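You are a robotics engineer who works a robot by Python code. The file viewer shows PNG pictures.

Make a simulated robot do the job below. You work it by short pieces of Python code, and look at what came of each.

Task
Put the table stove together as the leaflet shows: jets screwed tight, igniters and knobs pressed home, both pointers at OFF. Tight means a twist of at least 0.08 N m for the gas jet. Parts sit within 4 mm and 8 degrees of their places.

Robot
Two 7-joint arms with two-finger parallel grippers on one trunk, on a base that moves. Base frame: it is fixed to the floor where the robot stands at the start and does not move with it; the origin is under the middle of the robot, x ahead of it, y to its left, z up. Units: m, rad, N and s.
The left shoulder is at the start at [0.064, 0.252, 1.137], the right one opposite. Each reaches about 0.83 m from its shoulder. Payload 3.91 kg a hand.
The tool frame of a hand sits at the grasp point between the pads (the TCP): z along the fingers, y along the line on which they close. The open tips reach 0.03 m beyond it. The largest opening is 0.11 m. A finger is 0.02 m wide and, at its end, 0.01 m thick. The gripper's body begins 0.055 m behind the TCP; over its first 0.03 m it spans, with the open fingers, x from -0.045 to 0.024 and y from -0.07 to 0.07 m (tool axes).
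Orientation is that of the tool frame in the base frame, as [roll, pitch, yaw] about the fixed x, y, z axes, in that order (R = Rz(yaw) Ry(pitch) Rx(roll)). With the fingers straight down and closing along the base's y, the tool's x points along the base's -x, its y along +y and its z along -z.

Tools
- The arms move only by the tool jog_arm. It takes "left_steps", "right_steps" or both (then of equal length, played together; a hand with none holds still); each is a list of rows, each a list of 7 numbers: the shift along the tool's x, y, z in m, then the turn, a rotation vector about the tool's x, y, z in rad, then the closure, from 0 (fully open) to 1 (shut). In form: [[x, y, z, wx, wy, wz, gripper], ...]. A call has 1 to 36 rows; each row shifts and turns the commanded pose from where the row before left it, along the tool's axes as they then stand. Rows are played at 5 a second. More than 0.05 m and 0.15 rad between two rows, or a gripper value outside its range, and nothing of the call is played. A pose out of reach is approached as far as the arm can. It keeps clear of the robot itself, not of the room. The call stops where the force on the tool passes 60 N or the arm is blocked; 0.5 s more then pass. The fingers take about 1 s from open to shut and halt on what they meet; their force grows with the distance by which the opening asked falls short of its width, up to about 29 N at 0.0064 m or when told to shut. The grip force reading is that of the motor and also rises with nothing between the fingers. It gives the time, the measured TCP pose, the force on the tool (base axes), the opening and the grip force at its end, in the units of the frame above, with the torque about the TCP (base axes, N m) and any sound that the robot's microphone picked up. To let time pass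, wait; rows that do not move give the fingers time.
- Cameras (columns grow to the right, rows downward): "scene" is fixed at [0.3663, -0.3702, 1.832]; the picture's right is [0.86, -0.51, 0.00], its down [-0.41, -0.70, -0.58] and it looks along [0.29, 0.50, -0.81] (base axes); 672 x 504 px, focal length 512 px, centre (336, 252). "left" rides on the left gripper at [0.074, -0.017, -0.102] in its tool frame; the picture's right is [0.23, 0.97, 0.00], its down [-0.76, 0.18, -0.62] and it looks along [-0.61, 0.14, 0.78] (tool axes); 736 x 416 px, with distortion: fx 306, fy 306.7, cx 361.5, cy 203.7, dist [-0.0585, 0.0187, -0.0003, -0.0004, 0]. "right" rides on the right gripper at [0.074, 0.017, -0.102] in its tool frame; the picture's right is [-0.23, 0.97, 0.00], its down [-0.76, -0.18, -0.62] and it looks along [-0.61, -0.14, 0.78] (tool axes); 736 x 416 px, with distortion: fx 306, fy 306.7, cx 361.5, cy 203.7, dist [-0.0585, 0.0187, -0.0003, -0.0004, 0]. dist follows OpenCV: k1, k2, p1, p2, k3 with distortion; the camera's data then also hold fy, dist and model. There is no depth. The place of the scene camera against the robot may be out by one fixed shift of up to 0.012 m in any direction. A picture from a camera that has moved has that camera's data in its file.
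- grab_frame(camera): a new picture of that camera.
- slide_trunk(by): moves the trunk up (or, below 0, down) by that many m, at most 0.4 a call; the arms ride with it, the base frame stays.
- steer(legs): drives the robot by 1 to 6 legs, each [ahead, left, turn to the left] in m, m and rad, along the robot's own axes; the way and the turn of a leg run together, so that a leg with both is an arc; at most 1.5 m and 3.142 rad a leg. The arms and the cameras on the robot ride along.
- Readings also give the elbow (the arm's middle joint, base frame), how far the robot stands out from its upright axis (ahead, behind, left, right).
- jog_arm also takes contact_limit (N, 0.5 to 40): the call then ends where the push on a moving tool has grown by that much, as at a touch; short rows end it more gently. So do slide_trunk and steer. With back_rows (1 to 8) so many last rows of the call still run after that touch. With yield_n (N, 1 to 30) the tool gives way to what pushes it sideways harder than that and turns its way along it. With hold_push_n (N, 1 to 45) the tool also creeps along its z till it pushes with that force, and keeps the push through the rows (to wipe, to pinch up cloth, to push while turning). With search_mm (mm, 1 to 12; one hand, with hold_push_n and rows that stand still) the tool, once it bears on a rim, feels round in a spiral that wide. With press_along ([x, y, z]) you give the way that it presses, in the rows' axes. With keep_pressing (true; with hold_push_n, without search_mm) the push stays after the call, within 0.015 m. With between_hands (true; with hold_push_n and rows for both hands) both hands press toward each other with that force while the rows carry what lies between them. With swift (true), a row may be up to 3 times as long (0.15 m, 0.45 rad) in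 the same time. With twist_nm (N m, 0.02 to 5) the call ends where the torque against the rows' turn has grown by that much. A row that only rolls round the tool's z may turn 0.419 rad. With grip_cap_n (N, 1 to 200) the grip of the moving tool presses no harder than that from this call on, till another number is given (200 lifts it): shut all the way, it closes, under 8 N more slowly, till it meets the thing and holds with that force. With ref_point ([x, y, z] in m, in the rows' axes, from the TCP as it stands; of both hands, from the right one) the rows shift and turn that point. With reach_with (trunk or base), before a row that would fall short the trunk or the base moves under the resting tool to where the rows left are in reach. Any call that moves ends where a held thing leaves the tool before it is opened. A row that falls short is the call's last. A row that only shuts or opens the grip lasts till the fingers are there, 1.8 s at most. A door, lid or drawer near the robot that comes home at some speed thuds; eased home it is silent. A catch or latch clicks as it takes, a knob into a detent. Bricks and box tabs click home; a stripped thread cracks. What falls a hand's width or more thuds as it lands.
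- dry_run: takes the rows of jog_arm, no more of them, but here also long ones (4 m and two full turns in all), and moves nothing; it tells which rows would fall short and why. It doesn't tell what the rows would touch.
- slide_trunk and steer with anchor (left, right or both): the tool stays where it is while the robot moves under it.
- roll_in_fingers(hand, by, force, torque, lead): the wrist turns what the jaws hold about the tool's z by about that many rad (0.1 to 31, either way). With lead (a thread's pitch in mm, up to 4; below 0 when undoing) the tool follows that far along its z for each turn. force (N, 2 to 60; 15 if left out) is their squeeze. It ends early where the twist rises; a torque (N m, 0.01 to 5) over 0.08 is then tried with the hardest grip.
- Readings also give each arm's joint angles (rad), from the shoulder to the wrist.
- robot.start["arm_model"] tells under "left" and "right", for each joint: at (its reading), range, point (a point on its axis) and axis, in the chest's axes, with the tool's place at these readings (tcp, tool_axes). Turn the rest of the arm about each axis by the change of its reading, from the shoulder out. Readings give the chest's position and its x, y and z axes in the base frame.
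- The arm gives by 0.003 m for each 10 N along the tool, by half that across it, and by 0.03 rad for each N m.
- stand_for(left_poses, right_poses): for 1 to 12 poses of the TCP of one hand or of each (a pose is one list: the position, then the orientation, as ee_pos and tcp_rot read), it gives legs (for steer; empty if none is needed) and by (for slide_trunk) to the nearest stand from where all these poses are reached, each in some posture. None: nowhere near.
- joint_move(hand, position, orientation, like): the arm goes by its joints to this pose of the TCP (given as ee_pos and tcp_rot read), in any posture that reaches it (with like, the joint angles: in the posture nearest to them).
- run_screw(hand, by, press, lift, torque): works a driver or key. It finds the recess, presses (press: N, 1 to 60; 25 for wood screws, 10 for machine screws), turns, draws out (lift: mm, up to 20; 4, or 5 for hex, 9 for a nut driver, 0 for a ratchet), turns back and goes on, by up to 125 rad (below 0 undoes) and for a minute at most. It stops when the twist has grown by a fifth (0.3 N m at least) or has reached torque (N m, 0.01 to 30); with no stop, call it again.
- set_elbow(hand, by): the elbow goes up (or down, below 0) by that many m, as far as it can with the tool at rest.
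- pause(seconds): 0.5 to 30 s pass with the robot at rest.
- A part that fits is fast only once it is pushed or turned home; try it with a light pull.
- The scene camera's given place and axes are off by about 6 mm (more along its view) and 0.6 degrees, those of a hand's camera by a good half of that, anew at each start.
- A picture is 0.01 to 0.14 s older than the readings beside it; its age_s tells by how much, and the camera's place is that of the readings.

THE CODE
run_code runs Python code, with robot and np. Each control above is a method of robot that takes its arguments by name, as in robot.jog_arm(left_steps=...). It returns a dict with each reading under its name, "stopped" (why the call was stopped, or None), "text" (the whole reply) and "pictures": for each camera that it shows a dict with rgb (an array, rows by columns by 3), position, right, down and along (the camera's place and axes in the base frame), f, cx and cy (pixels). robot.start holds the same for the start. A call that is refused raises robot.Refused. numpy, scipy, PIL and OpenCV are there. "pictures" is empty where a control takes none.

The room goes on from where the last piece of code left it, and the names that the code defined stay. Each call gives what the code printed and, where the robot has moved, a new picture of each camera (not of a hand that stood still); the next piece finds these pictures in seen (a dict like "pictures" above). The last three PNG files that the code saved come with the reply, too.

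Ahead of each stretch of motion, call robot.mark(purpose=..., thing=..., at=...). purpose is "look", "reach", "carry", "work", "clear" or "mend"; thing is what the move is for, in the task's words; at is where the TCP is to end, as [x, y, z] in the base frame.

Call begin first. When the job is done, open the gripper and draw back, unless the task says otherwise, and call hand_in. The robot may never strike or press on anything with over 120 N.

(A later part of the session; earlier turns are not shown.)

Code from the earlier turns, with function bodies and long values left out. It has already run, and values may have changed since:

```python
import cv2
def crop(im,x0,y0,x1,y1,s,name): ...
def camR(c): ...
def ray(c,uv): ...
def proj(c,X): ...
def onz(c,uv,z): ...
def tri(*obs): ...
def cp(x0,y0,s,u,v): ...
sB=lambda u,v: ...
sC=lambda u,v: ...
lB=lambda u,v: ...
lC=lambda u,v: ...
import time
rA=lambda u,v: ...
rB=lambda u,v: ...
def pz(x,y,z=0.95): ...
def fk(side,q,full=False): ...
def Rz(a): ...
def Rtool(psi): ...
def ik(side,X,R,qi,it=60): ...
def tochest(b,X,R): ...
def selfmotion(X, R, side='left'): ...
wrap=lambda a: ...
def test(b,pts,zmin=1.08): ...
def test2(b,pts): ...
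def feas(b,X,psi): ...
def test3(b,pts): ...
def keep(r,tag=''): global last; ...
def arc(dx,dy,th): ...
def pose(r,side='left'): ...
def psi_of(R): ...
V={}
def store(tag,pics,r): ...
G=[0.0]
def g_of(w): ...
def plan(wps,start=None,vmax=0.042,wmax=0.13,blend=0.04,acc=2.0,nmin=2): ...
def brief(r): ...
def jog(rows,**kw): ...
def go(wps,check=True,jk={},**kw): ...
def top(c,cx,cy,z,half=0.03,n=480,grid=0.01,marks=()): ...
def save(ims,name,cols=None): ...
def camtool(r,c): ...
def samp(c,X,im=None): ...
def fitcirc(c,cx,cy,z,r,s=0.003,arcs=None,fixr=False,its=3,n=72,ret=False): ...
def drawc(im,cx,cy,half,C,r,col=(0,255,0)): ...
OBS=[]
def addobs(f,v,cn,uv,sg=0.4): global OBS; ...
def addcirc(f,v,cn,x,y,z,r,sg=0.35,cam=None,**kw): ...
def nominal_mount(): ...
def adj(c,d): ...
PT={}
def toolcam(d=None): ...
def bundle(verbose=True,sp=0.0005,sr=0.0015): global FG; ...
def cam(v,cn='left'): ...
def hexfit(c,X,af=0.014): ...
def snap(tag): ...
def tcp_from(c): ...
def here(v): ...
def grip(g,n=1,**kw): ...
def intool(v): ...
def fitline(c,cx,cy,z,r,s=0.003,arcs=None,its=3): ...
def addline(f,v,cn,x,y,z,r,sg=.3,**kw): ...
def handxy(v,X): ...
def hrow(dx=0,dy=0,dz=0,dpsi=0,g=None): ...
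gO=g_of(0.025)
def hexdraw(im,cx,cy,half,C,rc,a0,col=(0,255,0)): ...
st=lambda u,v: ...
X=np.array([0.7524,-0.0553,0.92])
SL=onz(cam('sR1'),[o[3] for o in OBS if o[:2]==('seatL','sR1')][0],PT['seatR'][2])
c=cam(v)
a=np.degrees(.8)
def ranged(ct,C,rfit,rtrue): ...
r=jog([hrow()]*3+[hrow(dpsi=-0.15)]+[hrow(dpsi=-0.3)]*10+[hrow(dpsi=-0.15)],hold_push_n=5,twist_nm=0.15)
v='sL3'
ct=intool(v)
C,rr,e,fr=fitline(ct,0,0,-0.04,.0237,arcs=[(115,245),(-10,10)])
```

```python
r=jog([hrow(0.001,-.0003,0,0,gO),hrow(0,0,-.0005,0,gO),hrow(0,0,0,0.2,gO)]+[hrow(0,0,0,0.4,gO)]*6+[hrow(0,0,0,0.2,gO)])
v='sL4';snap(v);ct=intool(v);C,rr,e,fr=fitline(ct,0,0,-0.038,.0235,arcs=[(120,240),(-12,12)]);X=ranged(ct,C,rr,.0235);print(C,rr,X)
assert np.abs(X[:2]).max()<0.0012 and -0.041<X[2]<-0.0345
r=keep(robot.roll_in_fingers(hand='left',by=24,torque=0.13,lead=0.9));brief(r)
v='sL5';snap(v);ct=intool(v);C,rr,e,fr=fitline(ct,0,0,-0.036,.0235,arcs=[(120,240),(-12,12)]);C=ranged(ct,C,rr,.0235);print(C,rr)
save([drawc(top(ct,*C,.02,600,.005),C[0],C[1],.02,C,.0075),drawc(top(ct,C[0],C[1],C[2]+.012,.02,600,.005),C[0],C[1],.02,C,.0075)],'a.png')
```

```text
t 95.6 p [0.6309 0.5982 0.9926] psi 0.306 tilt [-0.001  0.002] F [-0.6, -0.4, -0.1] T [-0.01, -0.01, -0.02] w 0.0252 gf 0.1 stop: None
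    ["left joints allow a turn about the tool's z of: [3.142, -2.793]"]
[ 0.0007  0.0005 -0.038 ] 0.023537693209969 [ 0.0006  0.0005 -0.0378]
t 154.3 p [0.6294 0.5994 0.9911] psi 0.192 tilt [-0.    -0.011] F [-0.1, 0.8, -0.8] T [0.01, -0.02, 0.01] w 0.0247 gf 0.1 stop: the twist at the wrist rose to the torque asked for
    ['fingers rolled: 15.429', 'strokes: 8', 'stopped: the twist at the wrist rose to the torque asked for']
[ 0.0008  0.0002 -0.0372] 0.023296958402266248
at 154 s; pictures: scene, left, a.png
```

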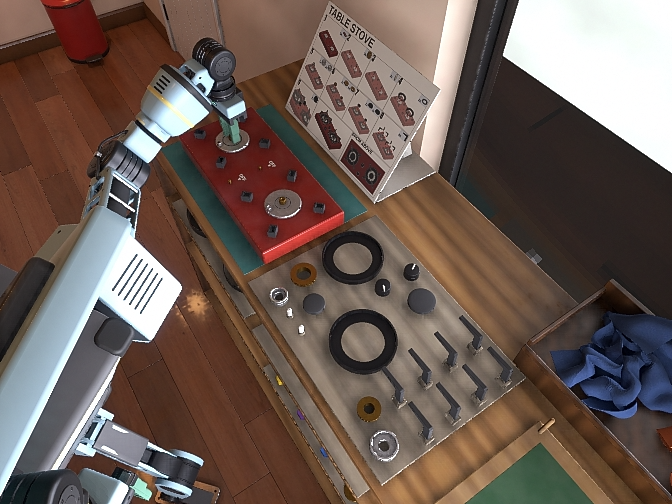

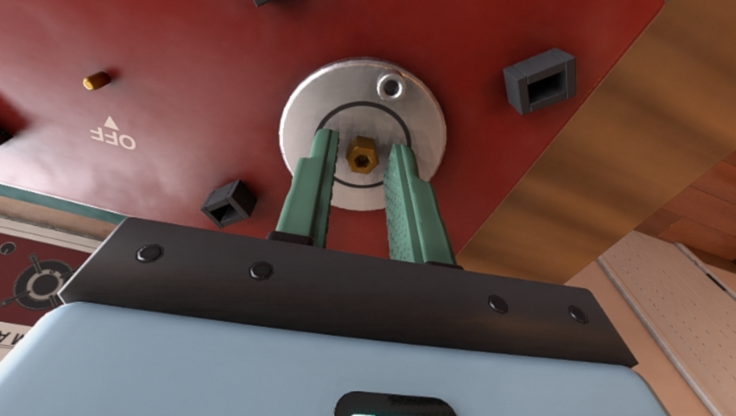

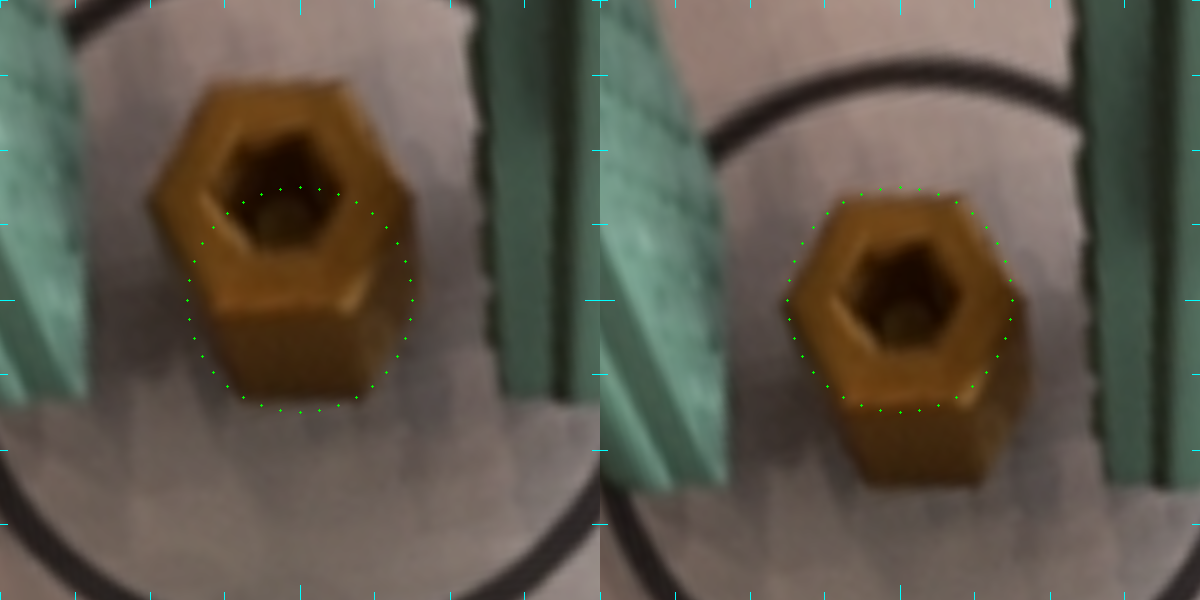

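```python
for v in ['sL3','sL4','sL5']:
    a=np.degrees(psi_of(here(v)[1]));addline('seatL',v,'left',*PT['seatL'],.0235,arcs=[(a+120,a+240),(a-10,a+10)])
addobs('ignL','sL5','left',proj(cam('sL5'),fitcirc(cam('sL5'),*PT['ignL'],.0036,s=.0012)[0]),.4)
bundle(False);print({k:PT[k] for k in ['seatL','ignL','seatR','ignR','ign1tip','ign2tip']})
def side(c,X,z0,z1,half=0.012,k=20000,marks=()):
    """upright plane through X, facing the camera"""
    d=np.array(X[:2])-c['position'][:2];d/=np.linalg.norm(d);t=np.array([d[1],-d[0],0])
    u=np.arange(-half,half,1/k);z=np.arange(z1,z0,-1/k)
    Xg=np.array([X[0],X[1],0])+u[None,:,None]*t+z[:,None,None]*np.array([0,0,1.])
    uv=proj(c,Xg).astype(np.float32);im=cv2.remap(c['rgb'],uv[...,0],uv[...,1],cv2.INTER_CUBIC)
    for zz in np.arange(np.ceil(z0/.005)*.005,z1,.005):
        y=int((z1-zz)*k);cv2.line(im,(0,y),(10,y),(0,255,255),1);cv2.putText(im,'%.3f'%zz,(12,y+4),0,.4,(0,255,255),1)
    for uu in np.arange(-np.floor(half/.005)*.005,half,.005):
        x=int((uu+half)*k);cv2.line(im,(x,0),(x,14),(0,255,255),1);cv2.line(im,(x,im.shape[0]-14),(x,im.shape[0]),(0,255,255),1)
    return im
save([side(cam('j1g'),PT['ign1tip'],.895,.945),side(cam('j1g2'),PT['ign1tip'],.895,.945),side(cam('j1g'),PT['ign2tip'],.895,.945)],'a.png')
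save([top(cam('sL5'),*PT['ignL'],.012,480,.005),top(cam('sR6'),*PT['ignR'],.012,480,.005),top(cam('j1g2'),*PT['ign2tip'][:2],.916,.012,480,.005)],'b.png')
```

```text
seatL sL3 left [0.63   0.5987 0.9551] r 0.0233 e 0.00017 frac 0.96
seatL sL4 left [0.632  0.5984 0.9551] r 0.0236 e 0.00016 frac 1.00
seatL sL5 left [0.632  0.5982 0.9551] r 0.0234 e 0.00012 frac 0.96
{'seatL': array([0.6308, 0.5986, 0.9562]), 'ignL': array([0.5959, 0.5961, 0.9633]), 'seatR': array([0.6456, 0.3487, 0.9561]), 'ignR': array([0.6109, 0.3463, 0.9623]), 'ign1tip': array([0.5374, 0.1097, 0.9346]), 'ign2tip': array([0.5398, 0.0645, 0.9352])}
at 154 s; pictures: a.png, b.png
```

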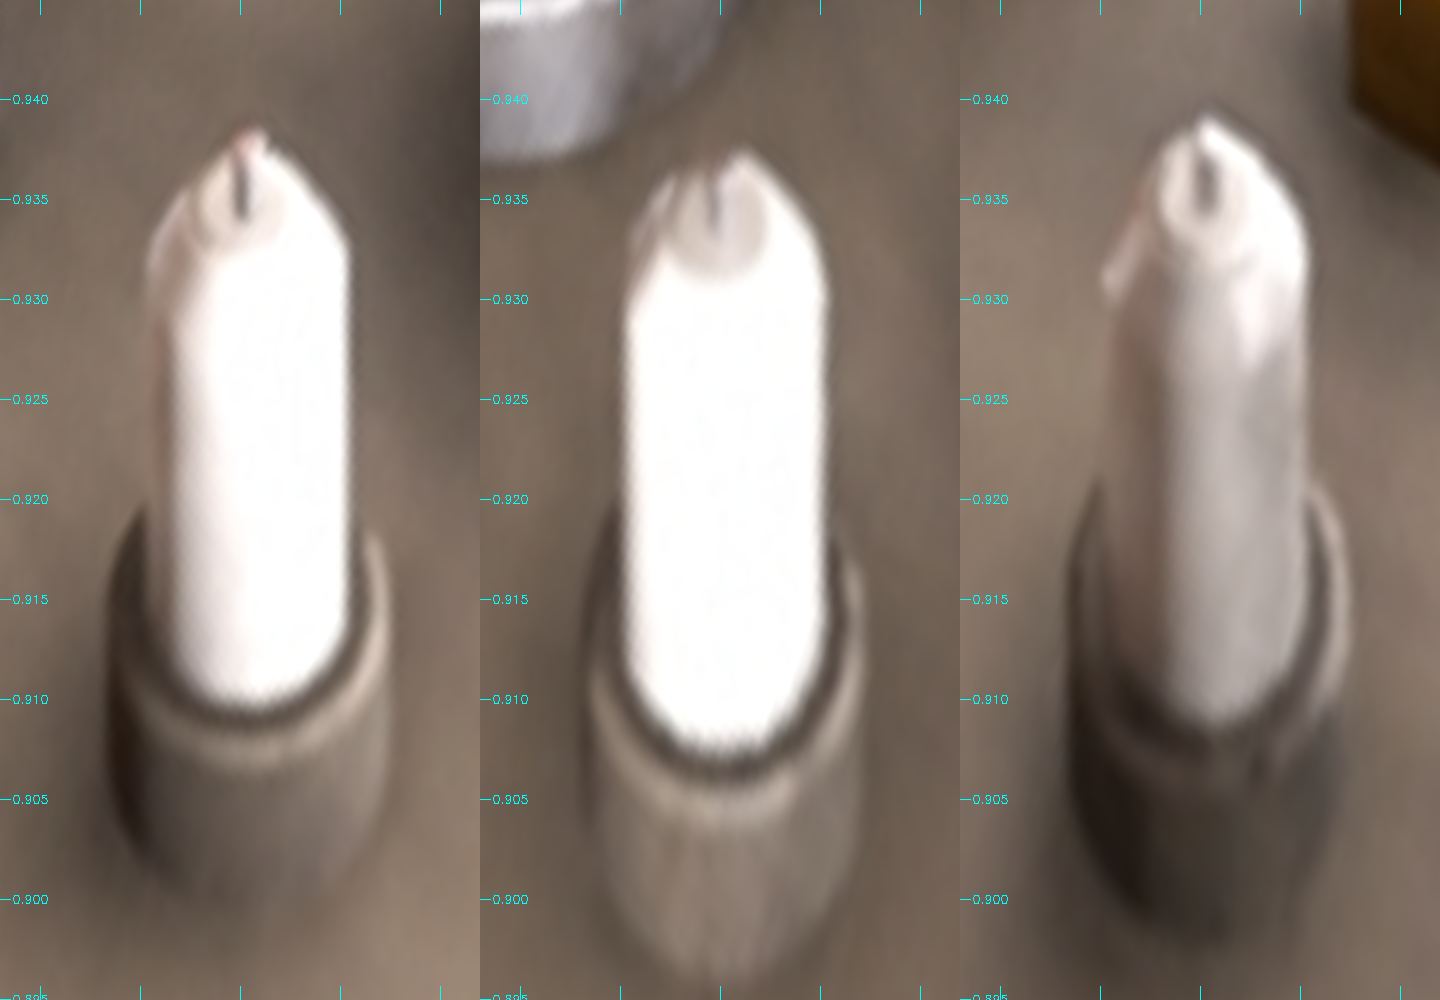

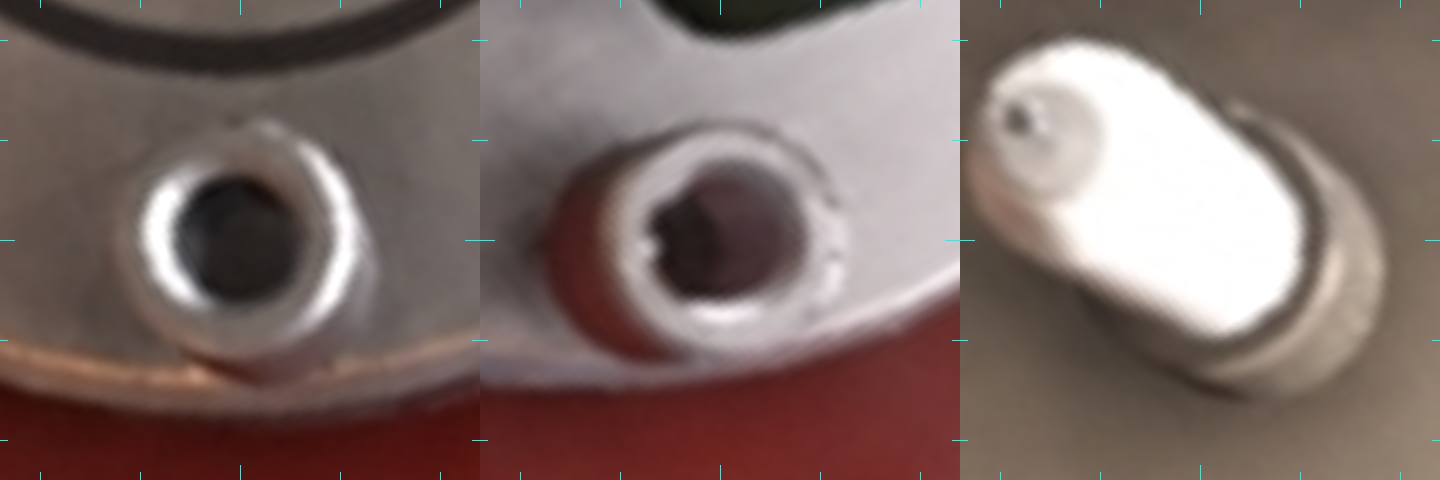

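```python
I1=np.array([0.5376,0.1097,0.9346]);I2=np.array([0.540,0.0645,0.935])
p,R=here('sL5');G[0]=g_of(0.0247)
robot.mark(purpose='reach',thing='igniter',at=[I1[0],I1[1],0.98])
r=go([((p[0],p[1],1.04),None,None),((I1[0]+.01,I1[1]+.02,1.04),-0.2,g_of(0.021)),((I1[0],I1[1],0.98),-0.2,None)],start=(p,R))
v='i1h';snap(v);c=cam(v);print(here(v)[0],r['left_joint angles'])
crop(c['rgb'],240,50,520,230,5,'a.png')
save(side(c,I1,.895,.945),'b.png')
```

```text
t 157.3 p [0.5631 0.2124 1.0403] psi -0.129 tilt [-0.     0.004] F [-0.6, -0.3, -0.2] T [-0.02, 0.01, 0.02] w 0.0217 gf 0.0 stop: stopped in row 13 (right hand): the arm was blocked (arm near the robot's body); the commanded pose is now the measured one
    ["left joints allow a turn about the tool's z of: [4.014, -1.745]", 'stops so far: 1', "stopped in row 13 (right hand): the arm was blocked (arm near the robot's body); the commanded pose is now the measured one"]
[0.5629 0.2131 1.0396] [-0.902, 1.229, 1.759, 2.304, 1.784, -1.899, 1.133]
at 157 s; pictures: scene, left, a.png, b.png
```

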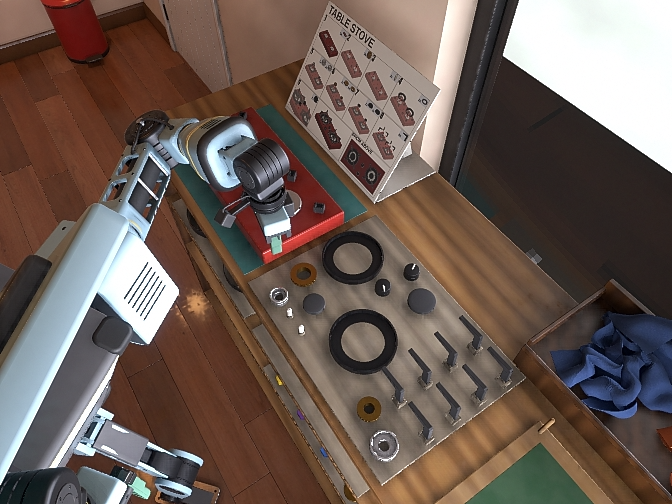

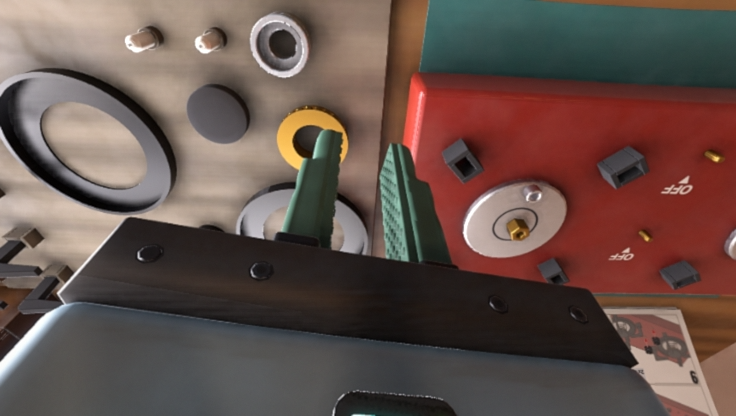

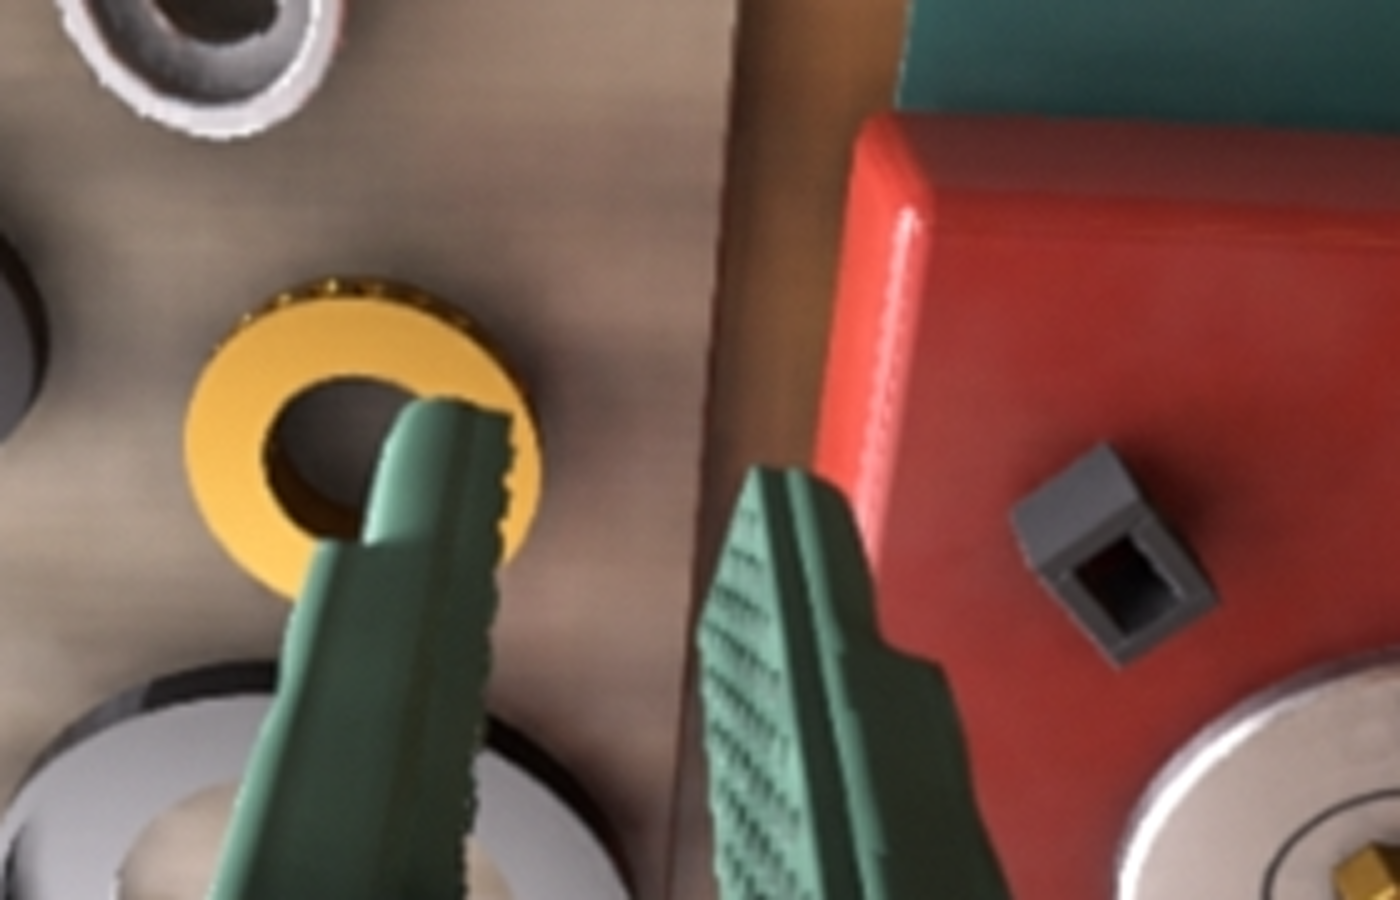

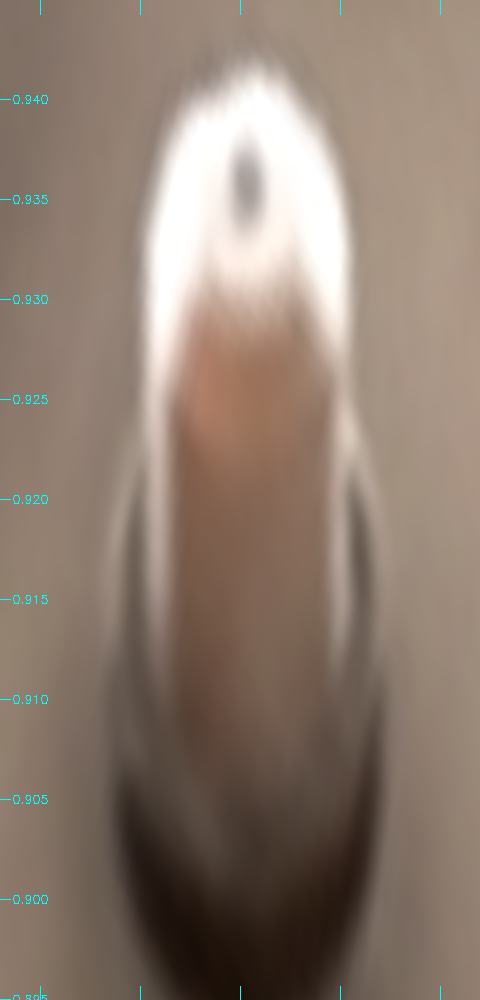

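```python
print(r['text'])
rows=plan([((I1[0]+.01,I1[1]+.02,1.04),-0.2,g_of(0.021)),((I1[0],I1[1],0.98),-0.2,None)],start=here('i1h'))
print(robot.dry_run(left_steps=rows)['text'])
```

```text
time_s: 157.3
left_ee_pos: [0.5631, 0.2124, 1.0403]
left_tcp_rot: [-3.141, -0.004, 3.013]
left_ft_force: [-0.6, -0.3, -0.2]
left_ft_torque: [-0.02, 0.01, 0.02]
left_gripper_width: 0.0217
left_grasp_force: 0.0
left_joint angles: [-0.902, 1.229, 1.759, 2.304, 1.784, -1.899, 1.133]
left_elbow: [0.4492, 0.4783, 1.1257]
right_ee_pos: [0.1765, -0.1795, 1.1692]
right_tcp_rot: [-3.141, 0.002, 2.302]
right_ft_force: [0.7, 0.8, 0.2]
right_ft_torque: [-0.03, 0.0, 0.05]
right_gripper_width: 0.1097
right_grasp_force: 0.0
right_joint angles: [2.227, 0.291, -0.969, 2.11, -1.035, 2.007, -1.145]
right_elbow: [0.0461, -0.4192, 1.2128]
left joints allow a turn about the tool's z of: [4.014, -1.745]
trunk travel left (down, up): [-0.4, 0.114]
robot x, y, heading: [0.0313, 0.0821, -0.841]
stands out: [0.454, 0.291, 0.641, 0.395]
chest position: [0.0623, 0.0479, 1.146]
chest axes: [[0.5948, -0.6664, -0.4496], [0.746, 0.666, -0.0003], [0.2996, -0.3352, 0.8932]]
stops so far: 1
stopped in row 13 (right hand): the arm was blocked (arm near the robot's body); the commanded pose is now the measured one
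every row is in reach
at 157 s; pictures: scene
```

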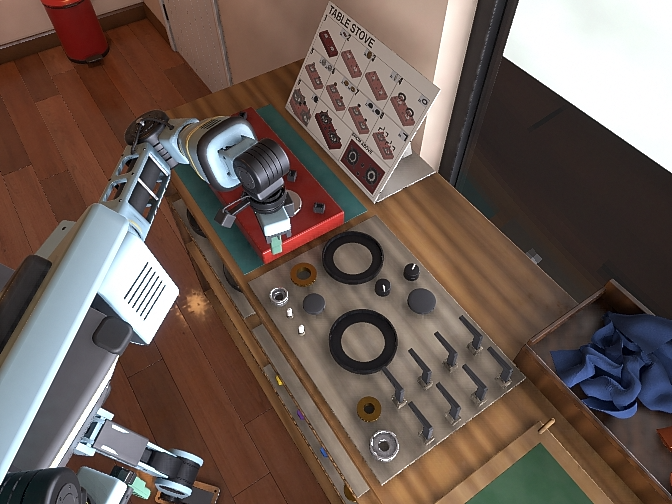

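```python
G[0]=g_of(0.0217)
r=go([((I1[0]+.008,I1[1]+.02,1.005),-0.2,g_of(0.021)),((I1[0],I1[1],0.98),-0.2,None)],start=here('i1h'),vmax=0.025)
store('mid1',{'left':V['i1h']['left']},last);V['mid1']['pose']=V['i1h']['pose']
v='i1h';snap(v);c=cam(v);print(here(v)[0],r['left_joint angles'],r['left_elbow'])
crop(c['rgb'],240,50,520,230,5,'a.png')
save(side(c,I1,.895,.945),'b.png')
```

```text
t 158.8 p [0.5532 0.1595 1.0189] psi -0.170 tilt [ 0.003 -0.002] F [-0.8, 0.0, 0.2] T [-0.01, -0.01, -0.03] w 0.0217 gf 0.2 stop: stopped in row 6 (right hand): the arm was blocked (arm near the robot's body); the commanded pose is now the measured one
    ["left joints allow a turn about the tool's z of: [4.189, -1.745]", 'stops so far: 2', "stopped in row 6 (right hand): the arm was blocked (arm near the robot's body); the commanded pose is now the measured one"]
[0.5541 0.1589 1.0177] [-0.916, 1.368, 1.674, 2.351, 1.745, -1.803, 1.267] [0.4832, 0.4516, 1.1344]
at 159 s; pictures: scene, left, a.png, b.png
```

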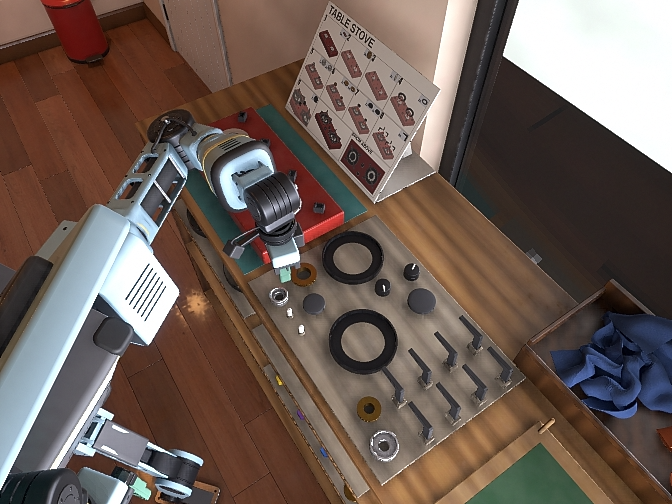

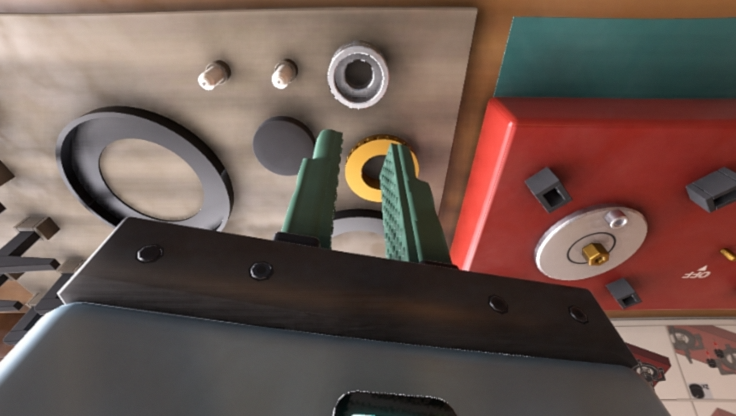

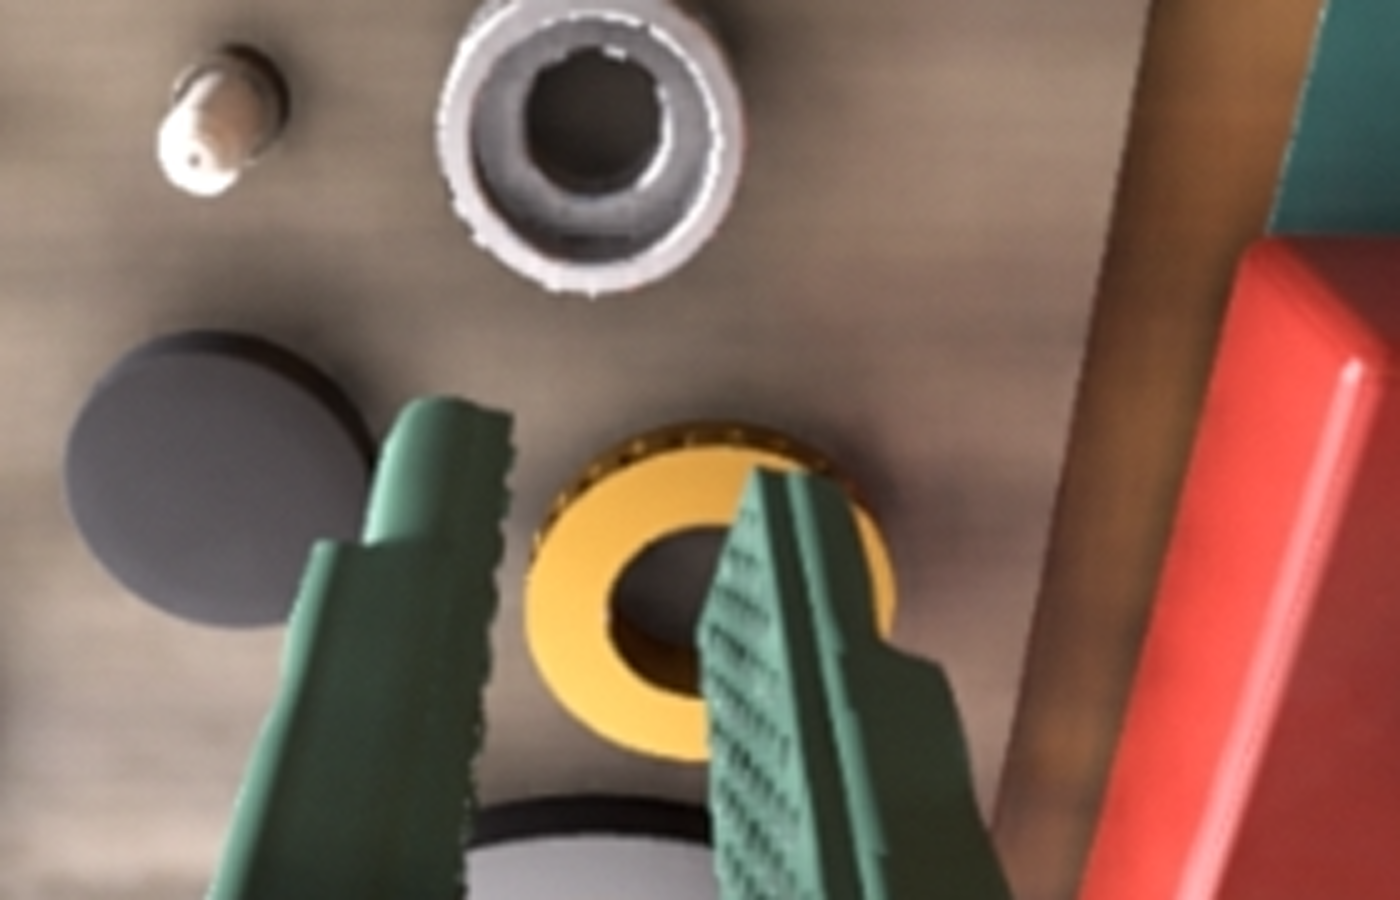

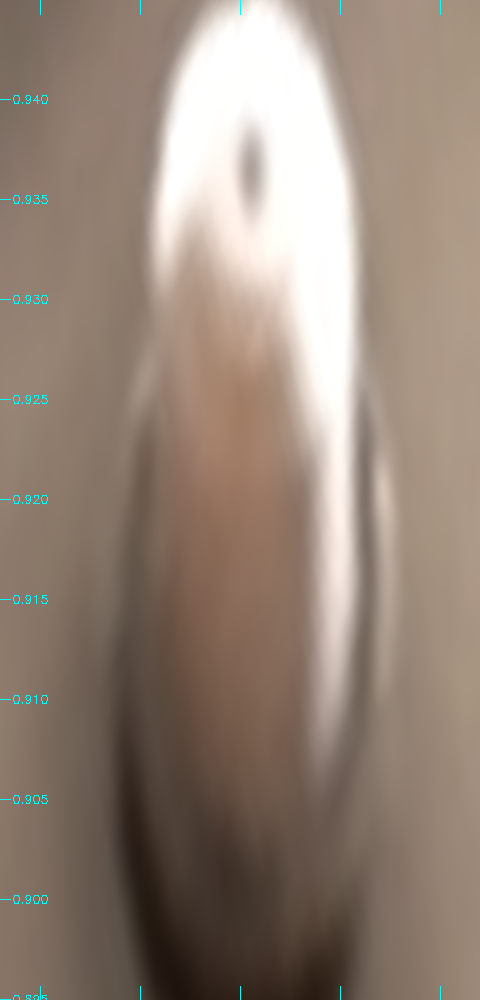

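```python
store('mid2',{'left':V['i1h']['left']},last);V['mid2']['pose']=V['i1h']['pose']
print(r['right_joint angles'],r['chest position'],r['chest axes'][0])
rows=plan([((I1[0]+.004,I1[1]+.012,0.998),-0.2,g_of(0.021)),((I1[0],I1[1],0.98),-0.2,None)],start=here('mid2'),vmax=0.018)
n=len(rows);w=np.minimum(1,np.minimum((np.arange(n)+1)/1.5,(n-np.arange(n))/2.5));w/=w.sum()
rr=[[-0.06*k,-0.11*k,0.04*k,0,0,0,0.0] for k in w];print(n)
d=robot.dry_run(left_steps=rows,right_steps=rr);print(d['text'])
assert 'every row is in reach' in d['text']
robot.mark(purpose='mend',thing='igniter',at=[I1[0],I1[1],0.98])
r=jog(rows,right_steps=rr)
v='i1h';snap(v);c=cam(v);print(here(v)[0],r['left_joint angles'],r['left_elbow'],r['right_joint angles'],r['right_ee_pos'])
crop(c['rgb'],240,50,520,230,5,'a.png')
save(side(c,I1,.895,.945),'b.png')
```

```text
[2.227, 0.291, -0.969, 2.11, -1.035, 2.007, -1.145] [0.0614, 0.0467, 1.1456] [0.5947, -0.6662, -0.4501]
6
every row is in reach
t 160.5 p [0.5376 0.1095 0.9801] psi -0.201 tilt [0.002 0.002] F [0.2, -0.3, 0.0] T [-0.01, 0.0, -0.02] w 0.0217 gf 0.0 stop: None
    ["left joints allow a turn about the tool's z of: [4.363, -1.571]", "right joints allow a turn about the tool's z of: [4.887, -1.396]", 'stops so far: 2']
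[0.5369 0.1089 0.9791] [-0.934, 1.511, 1.532, 2.388, 1.662, -1.67, 1.405] [0.5179, 0.4167, 1.1382] [2.358, 0.782, -1.293, 2.185, -1.08, 1.831, -1.642] [0.1341, -0.299, 1.1278]
at 160 s; pictures: scene, right, left, a.png, b.png
```

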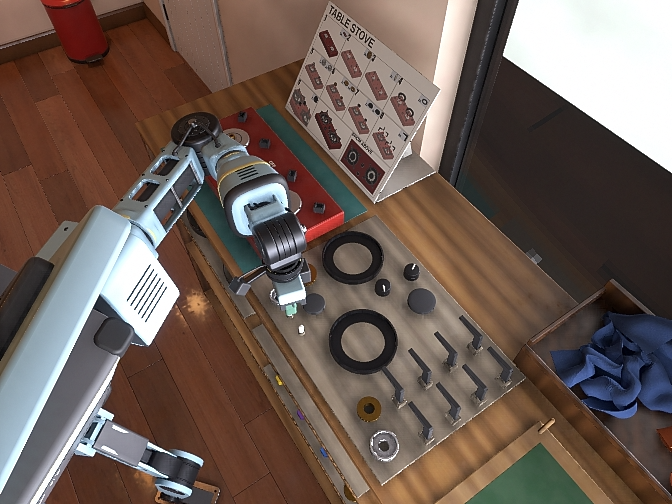

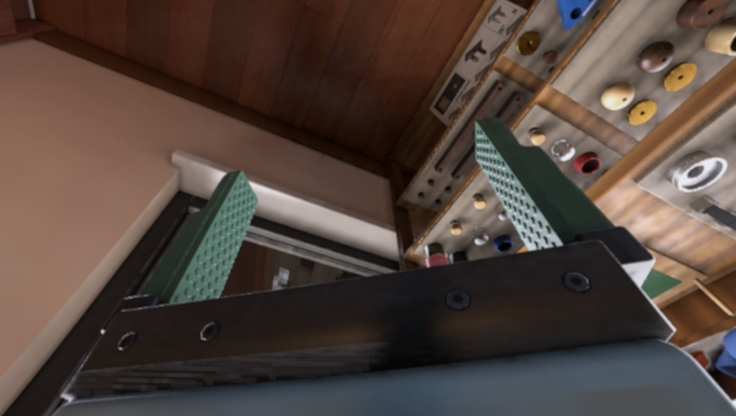

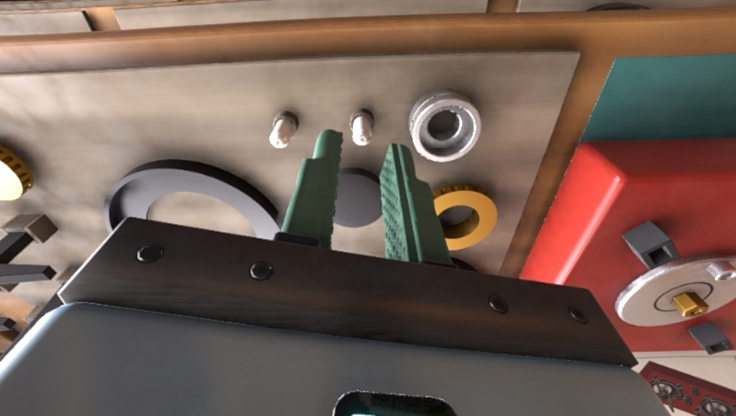

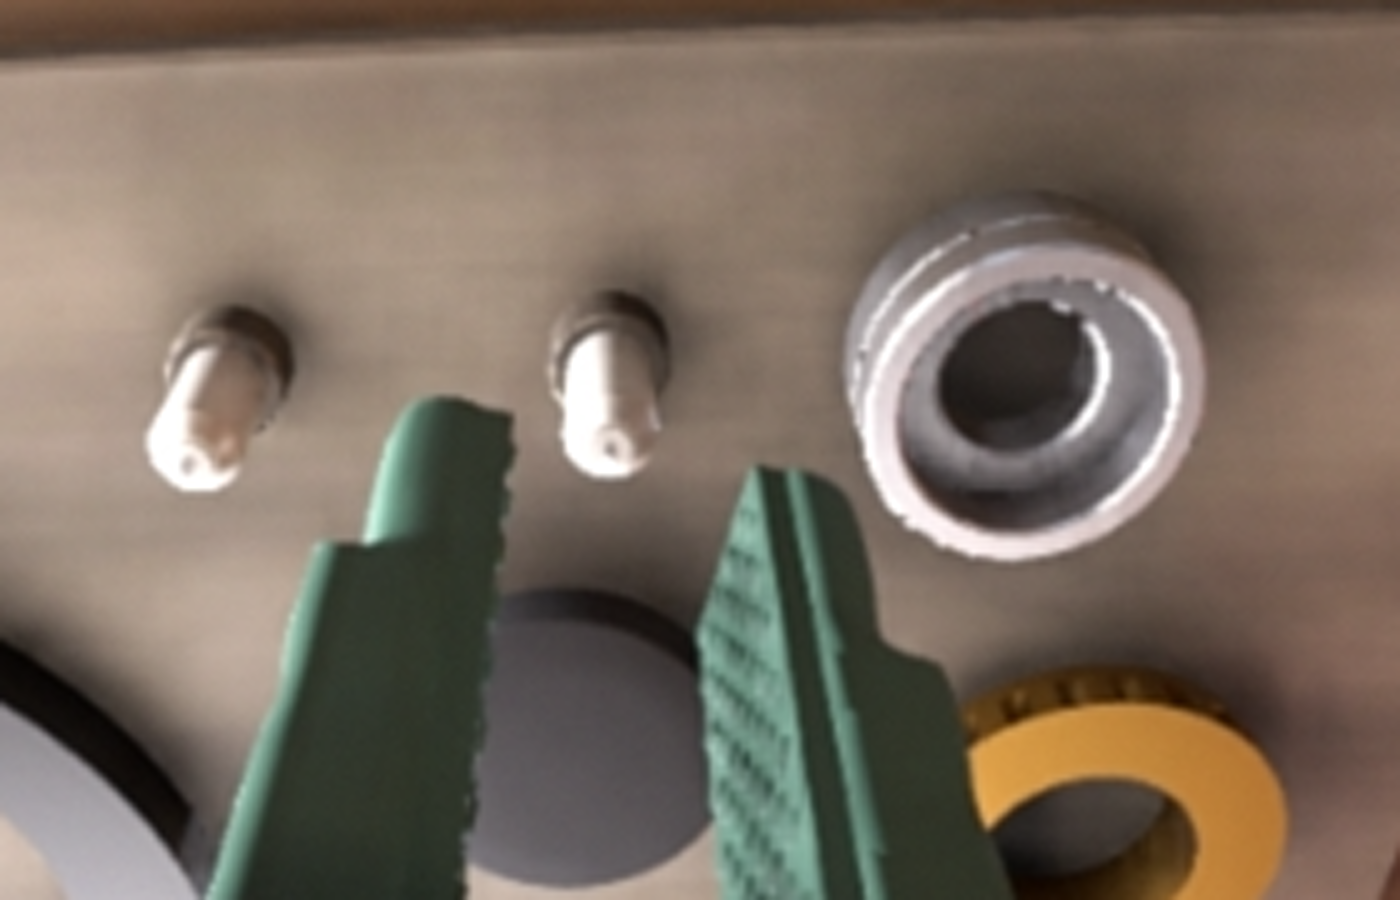

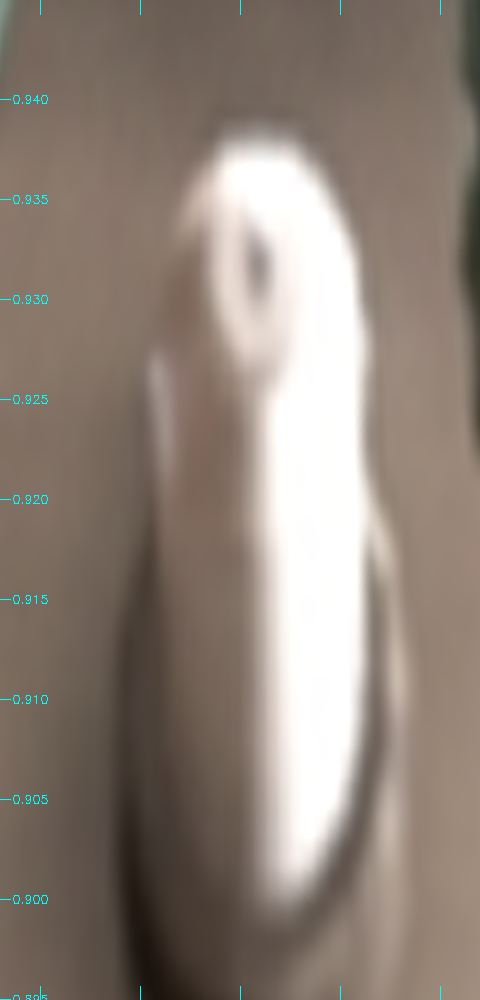

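```python
for v in ['mid1','mid2','i1h']:
    c=cam(v)
    addcirc('baseS',v,'left',*PT['baseS'],.019,s=.002,cam=c,arcs=[(-90,90)] if v=='i1h' else None)
    addcirc('crownL',v,'left',*PT['crownL'],.0157,s=.002,cam=c)
    addcirc('ringB',v,'left',*PT['ringB'],.0427,s=.003,cam=c)
    if v!='i1h': addline('seatR',v,'left',*PT['seatR'],.0177);addcirc('capS',v,'left',*PT['capS'],.023,s=.002,cam=c,arcs=[(-90,90)],fixr=True)
addobs('ign1tip','i1h','left',cp(240,50,5,612,445),.4);addobs('ign2tip','i1h','left',cp(240,50,5,189,463),.4);addobs('ign1tip','mid2','left',cp(240,50,5,195,159),.4)
t0=time.time();bundle();print(time.time()-t0)
print(here('i1h')[0],handxy('i1h',PT['ign1tip']))
```

```text
baseS mid1 left [0.5359 0.1565 0.9262] r 0.0188 e 0.00012 frac 0.99
crownL mid1 left [0.6042 0.177  0.9232] r 0.0147 e 0.00031 frac 0.72
ringB mid1 left [ 0.6349 -0.0138  0.91  ] r 0.0425 e 0.00013 frac 0.89
seatR mid1 left [0.6451 0.3488 0.9561] r 0.0177 e 0.00005 frac 0.86
capS mid1 left [0.5888 0.1059 0.9228] r 0.0230 e 0.00019 frac 0.92
baseS mid2 left [0.5362 0.1556 0.9262] r 0.0188 e 0.00011 frac 0.96
crownL mid2 left [0.6054 0.1771 0.9232] r 0.0155 e 0.00031 frac 0.67
ringB mid2 left [ 0.6351 -0.0148  0.91  ] r 0.0426 e 0.00016 frac 0.96
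seatR mid2 left [0.6464 0.3483 0.9561] r 0.0177 e 0.00005 frac 0.89
capS mid2 left [0.5891 0.1049 0.9228] r 0.0230 e 0.00024 frac 0.86
baseS i1h left [0.5345 0.1551 0.9262] r 0.0188 e 0.00006 frac 0.97
crownL i1h left [0.6032 0.1767 0.9232] r 0.0154 e 0.00015 frac 0.86
ringB i1h left [ 0.6334 -0.0147  0.91  ] r 0.0425 e 0.00015 frac 0.79
  big capL st1 left [ 1.1361 -1.4473]
finger res [[0.3, -0.1], [-0.4, 0.0], [0.7, 0.2], [-0.2, -0.1], [-0.9, 0.8], [0.1, 0.0], [0.2, -0.9], [0.6, 0.0], [-1.0, -0.5], [-0.0, -0.4], [-0.1, -0.1], [-1.0, 0.0], [0.7, 0.4]]
cost 63.84850671754226 n 369 207
{'left': array([ 0.0005,  0.0011,  0.0004, -0.0021, -0.0048,  0.0014]), 'right': array([ 0.0028, -0.0003,  0.0022,  0.0026, -0.0009, -0.0007]), 'scene': array([ 0.0031,  0.0008,  0.004 , -0.0025, -0.0037, -0.0018])} [0.0096 0.0297 0.0008]
sd left [0.0002 0.0006 0.0008 0.0017 0.0013 0.0009] cam in tool [ 0.0728 -0.0165 -0.1019]
baseL [ 0.5601 -0.2019  0.9258] [0.0007 0.0011 0.0016]
baseS [0.5359 0.1559 0.9257] [0.0003 0.0003 0.001 ]
capL [0.7839 0.0001 0.9175] [0.001  0.0005 0.0024]
capS [0.5899 0.1046 0.9214] [0.0004 0.0003 0.0011]
crownL [0.6049 0.1773 0.9231] [0.0003 0.0003 0.0011]
crownS [ 0.5718 -0.1358  0.9228] [0.0005 0.0004 0.0012]
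ign1tip [0.5371 0.1094 0.9347] [0.0003 0.0003 0.0011]
ign2tip [0.5398 0.0645 0.9349] [0.0004 0.0003 0.0011]
ignL [0.5959 0.5961 0.9632] [0.0003 0.0004 0.0012]
ignR [0.6109 0.3462 0.9624] [0.0002 0.0003 0.001 ]
jet1 [0.5261 0.015  0.9192] [0.0005 0.0003 0.0013]
jet1b [0.575  0.0597 0.9205] [0.0005 0.0003 0.0013]
jet2 [ 0.7525 -0.0552  0.9192] [0.0006 0.0006 0.0017]
ringA [0.7208 0.1663 0.911 ] [0.0004 0.0004 0.0011]
ringB [ 0.6345 -0.0141  0.9104] [0.0005 0.0004 0.0012]
seatL [0.6308 0.5986 0.9562] [0.0003 0.0003 0.0011]
seatR [0.6456 0.3487 0.9562] [0.0002 0.0002 0.001 ]
trayFL [0.8334 0.2456 0.9042] [0.0023 0.0012 0.0027]
trayNL [0.4956 0.2257 0.9071] [0.0004 0.0007 0.0013]
trayNR [ 0.5252 -0.2524  0.9054] [0.0007 0.0011 0.0015]
('i1h', 'left') [ 0.0003  0.0009  0.0004 -0.001   0.0006  0.0003]
('j1g', 'left') [ 0.     -0.0003  0.0001  0.001   0.0001  0.0001]
('j1g2', 'left') [-0.0002 -0.0002 -0.0001  0.0003 -0.0002  0.0005]
('j1h', 'left') [ 0.0003 -0.0002  0.      0.0005  0.0011 -0.    ]
('j1h2', 'left') [ 0.      0.0001  0.001  -0.0001 -0.0005 -0.0017]
('j2h', 'left') [-0.      0.0003  0.0003 -0.0004 -0.0006  0.002 ]
('mid1', 'left') [-0.0001  0.0003 -0.0002 -0.0002 -0.0006  0.0006]
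('mid2', 'left') [ 0.0002 -0.0003 -0.0003  0.0003  0.0008 -0.0006]
('sL1', 'left') [-0.0003 -0.0004 -0.0002  0.0007 -0.0005  0.    ]
('sL3', 'left') [ 0.0004  0.0001  0.     -0.0001  0.0005  0.0001]
('sL4', 'left') [ 0.0004 -0.0002 -0.      0.0003  0.0005  0.0001]
('sL5', 'left') [ 0.0004 -0.0002 -0.      0.0003  0.0007 -0.    ]
('sR1', 'left') [ 0.     -0.0005 -0.0001  0.0007 -0.0006  0.0004]
('sR2', 'left') [ 0.      0.0002 -0.0001 -0.0003  0.0001 -0.0001]
('sR4', 'left') [ 0.0002  0.0002  0.0003 -0.0006 -0.0005  0.0008]
('sR5', 'left') [-0.0009  0.0003  0.0003 -0.0005 -0.001  -0.0001]
('sR6', 'left') [-0.0005  0.0001  0.0001 -0.0001 -0.0007 -0.0002]
('st1', 'left') [-0.      0.0002 -0.0001 -0.0008  0.0007 -0.0011]
('st1', 'right') [ 0.     -0.     -0.      0.      0.0003 -0.    ]
('start', 'left') [ 0.0005  0.0004 -0.0008 -0.0011  0.0013  0.0002]
('start', 'right') [ 0.     -0.      0.0001  0.0001 -0.0004 -0.    ]
6.365683555603027
[0.5379 0.1093 0.9795] [-0.0008 -0.0002 -0.0447]
at 160 s; pictures: none, as the robot has not moved
```

```python
def pick_check(v,X,half=0.012):
    return side(cam(v),X,X[2]-.04,X[2]+.01,half)
X=PT['ign1tip']
robot.mark(purpose='reach',thing='igniter',at=[X[0],X[1],0.949])
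r=go([((X[0],X[1],0.949),-0.2,None)],start=here('i1h'),vmax=0.015)
snap('i1g');crop(V['i1g']['left']['rgb'],280,90,460,210,6,'a.png')
assert not r['stopped']
r=grip(1.0);snap('i1c')
assert 0.006<r['left_gripper_width']<0.013
T=PT['ignR'];p=here('i1c')[0]
robot.mark(purpose='carry',thing='igniter',at=[T[0],T[1],1.018])
r=go([((p[0],p[1],0.975),None,None),((p[0],p[1],1.04),None,None),((T[0],T[1],1.04),0.0,None),((T[0],T[1],1.018),0.0,None)],start=here('i1c'))
v='i1p';snap(v);crop(V[v]['left']['rgb'],260,70,480,230,6,'b.png');print(here(v)[0])
```

```text
t 161.8 p [0.5357 0.1102 0.9495] psi -0.199 tilt [0.002 0.002] F [0.7, 0.3, 0.4] T [0.04, 0.02, -0.01] w 0.0217 gf 0.0 stop: None
    ["left joints allow a turn about the tool's z of: [4.363, -1.571]", 'stops so far: 2']
t 162.4 p [0.5353 0.1098 0.9496] psi -0.201 tilt [0.002 0.002] F [-0.4, -0.3, 0.0] T [-0.01, 0.0, 0.03] w 0.0084 gf 28.9 stop: None
    ["left joints allow a turn about the tool's z of: [4.363, -1.571]", 'stops so far: 2']
t 165.0 p [0.609  0.3464 1.0156] psi -0.005 tilt [-0.001 -0.004] F [-0.1, -1.0, 0.3] T [0.02, 0.01, 0.01] w 0.0084 gf 29.1 stop: None
    ["left joints allow a turn about the tool's z of: [3.665, -2.269]", 'stops so far: 2']
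[0.6107 0.3472 1.0149]
at 165 s; pictures: scene, left, a.png, b.png
```

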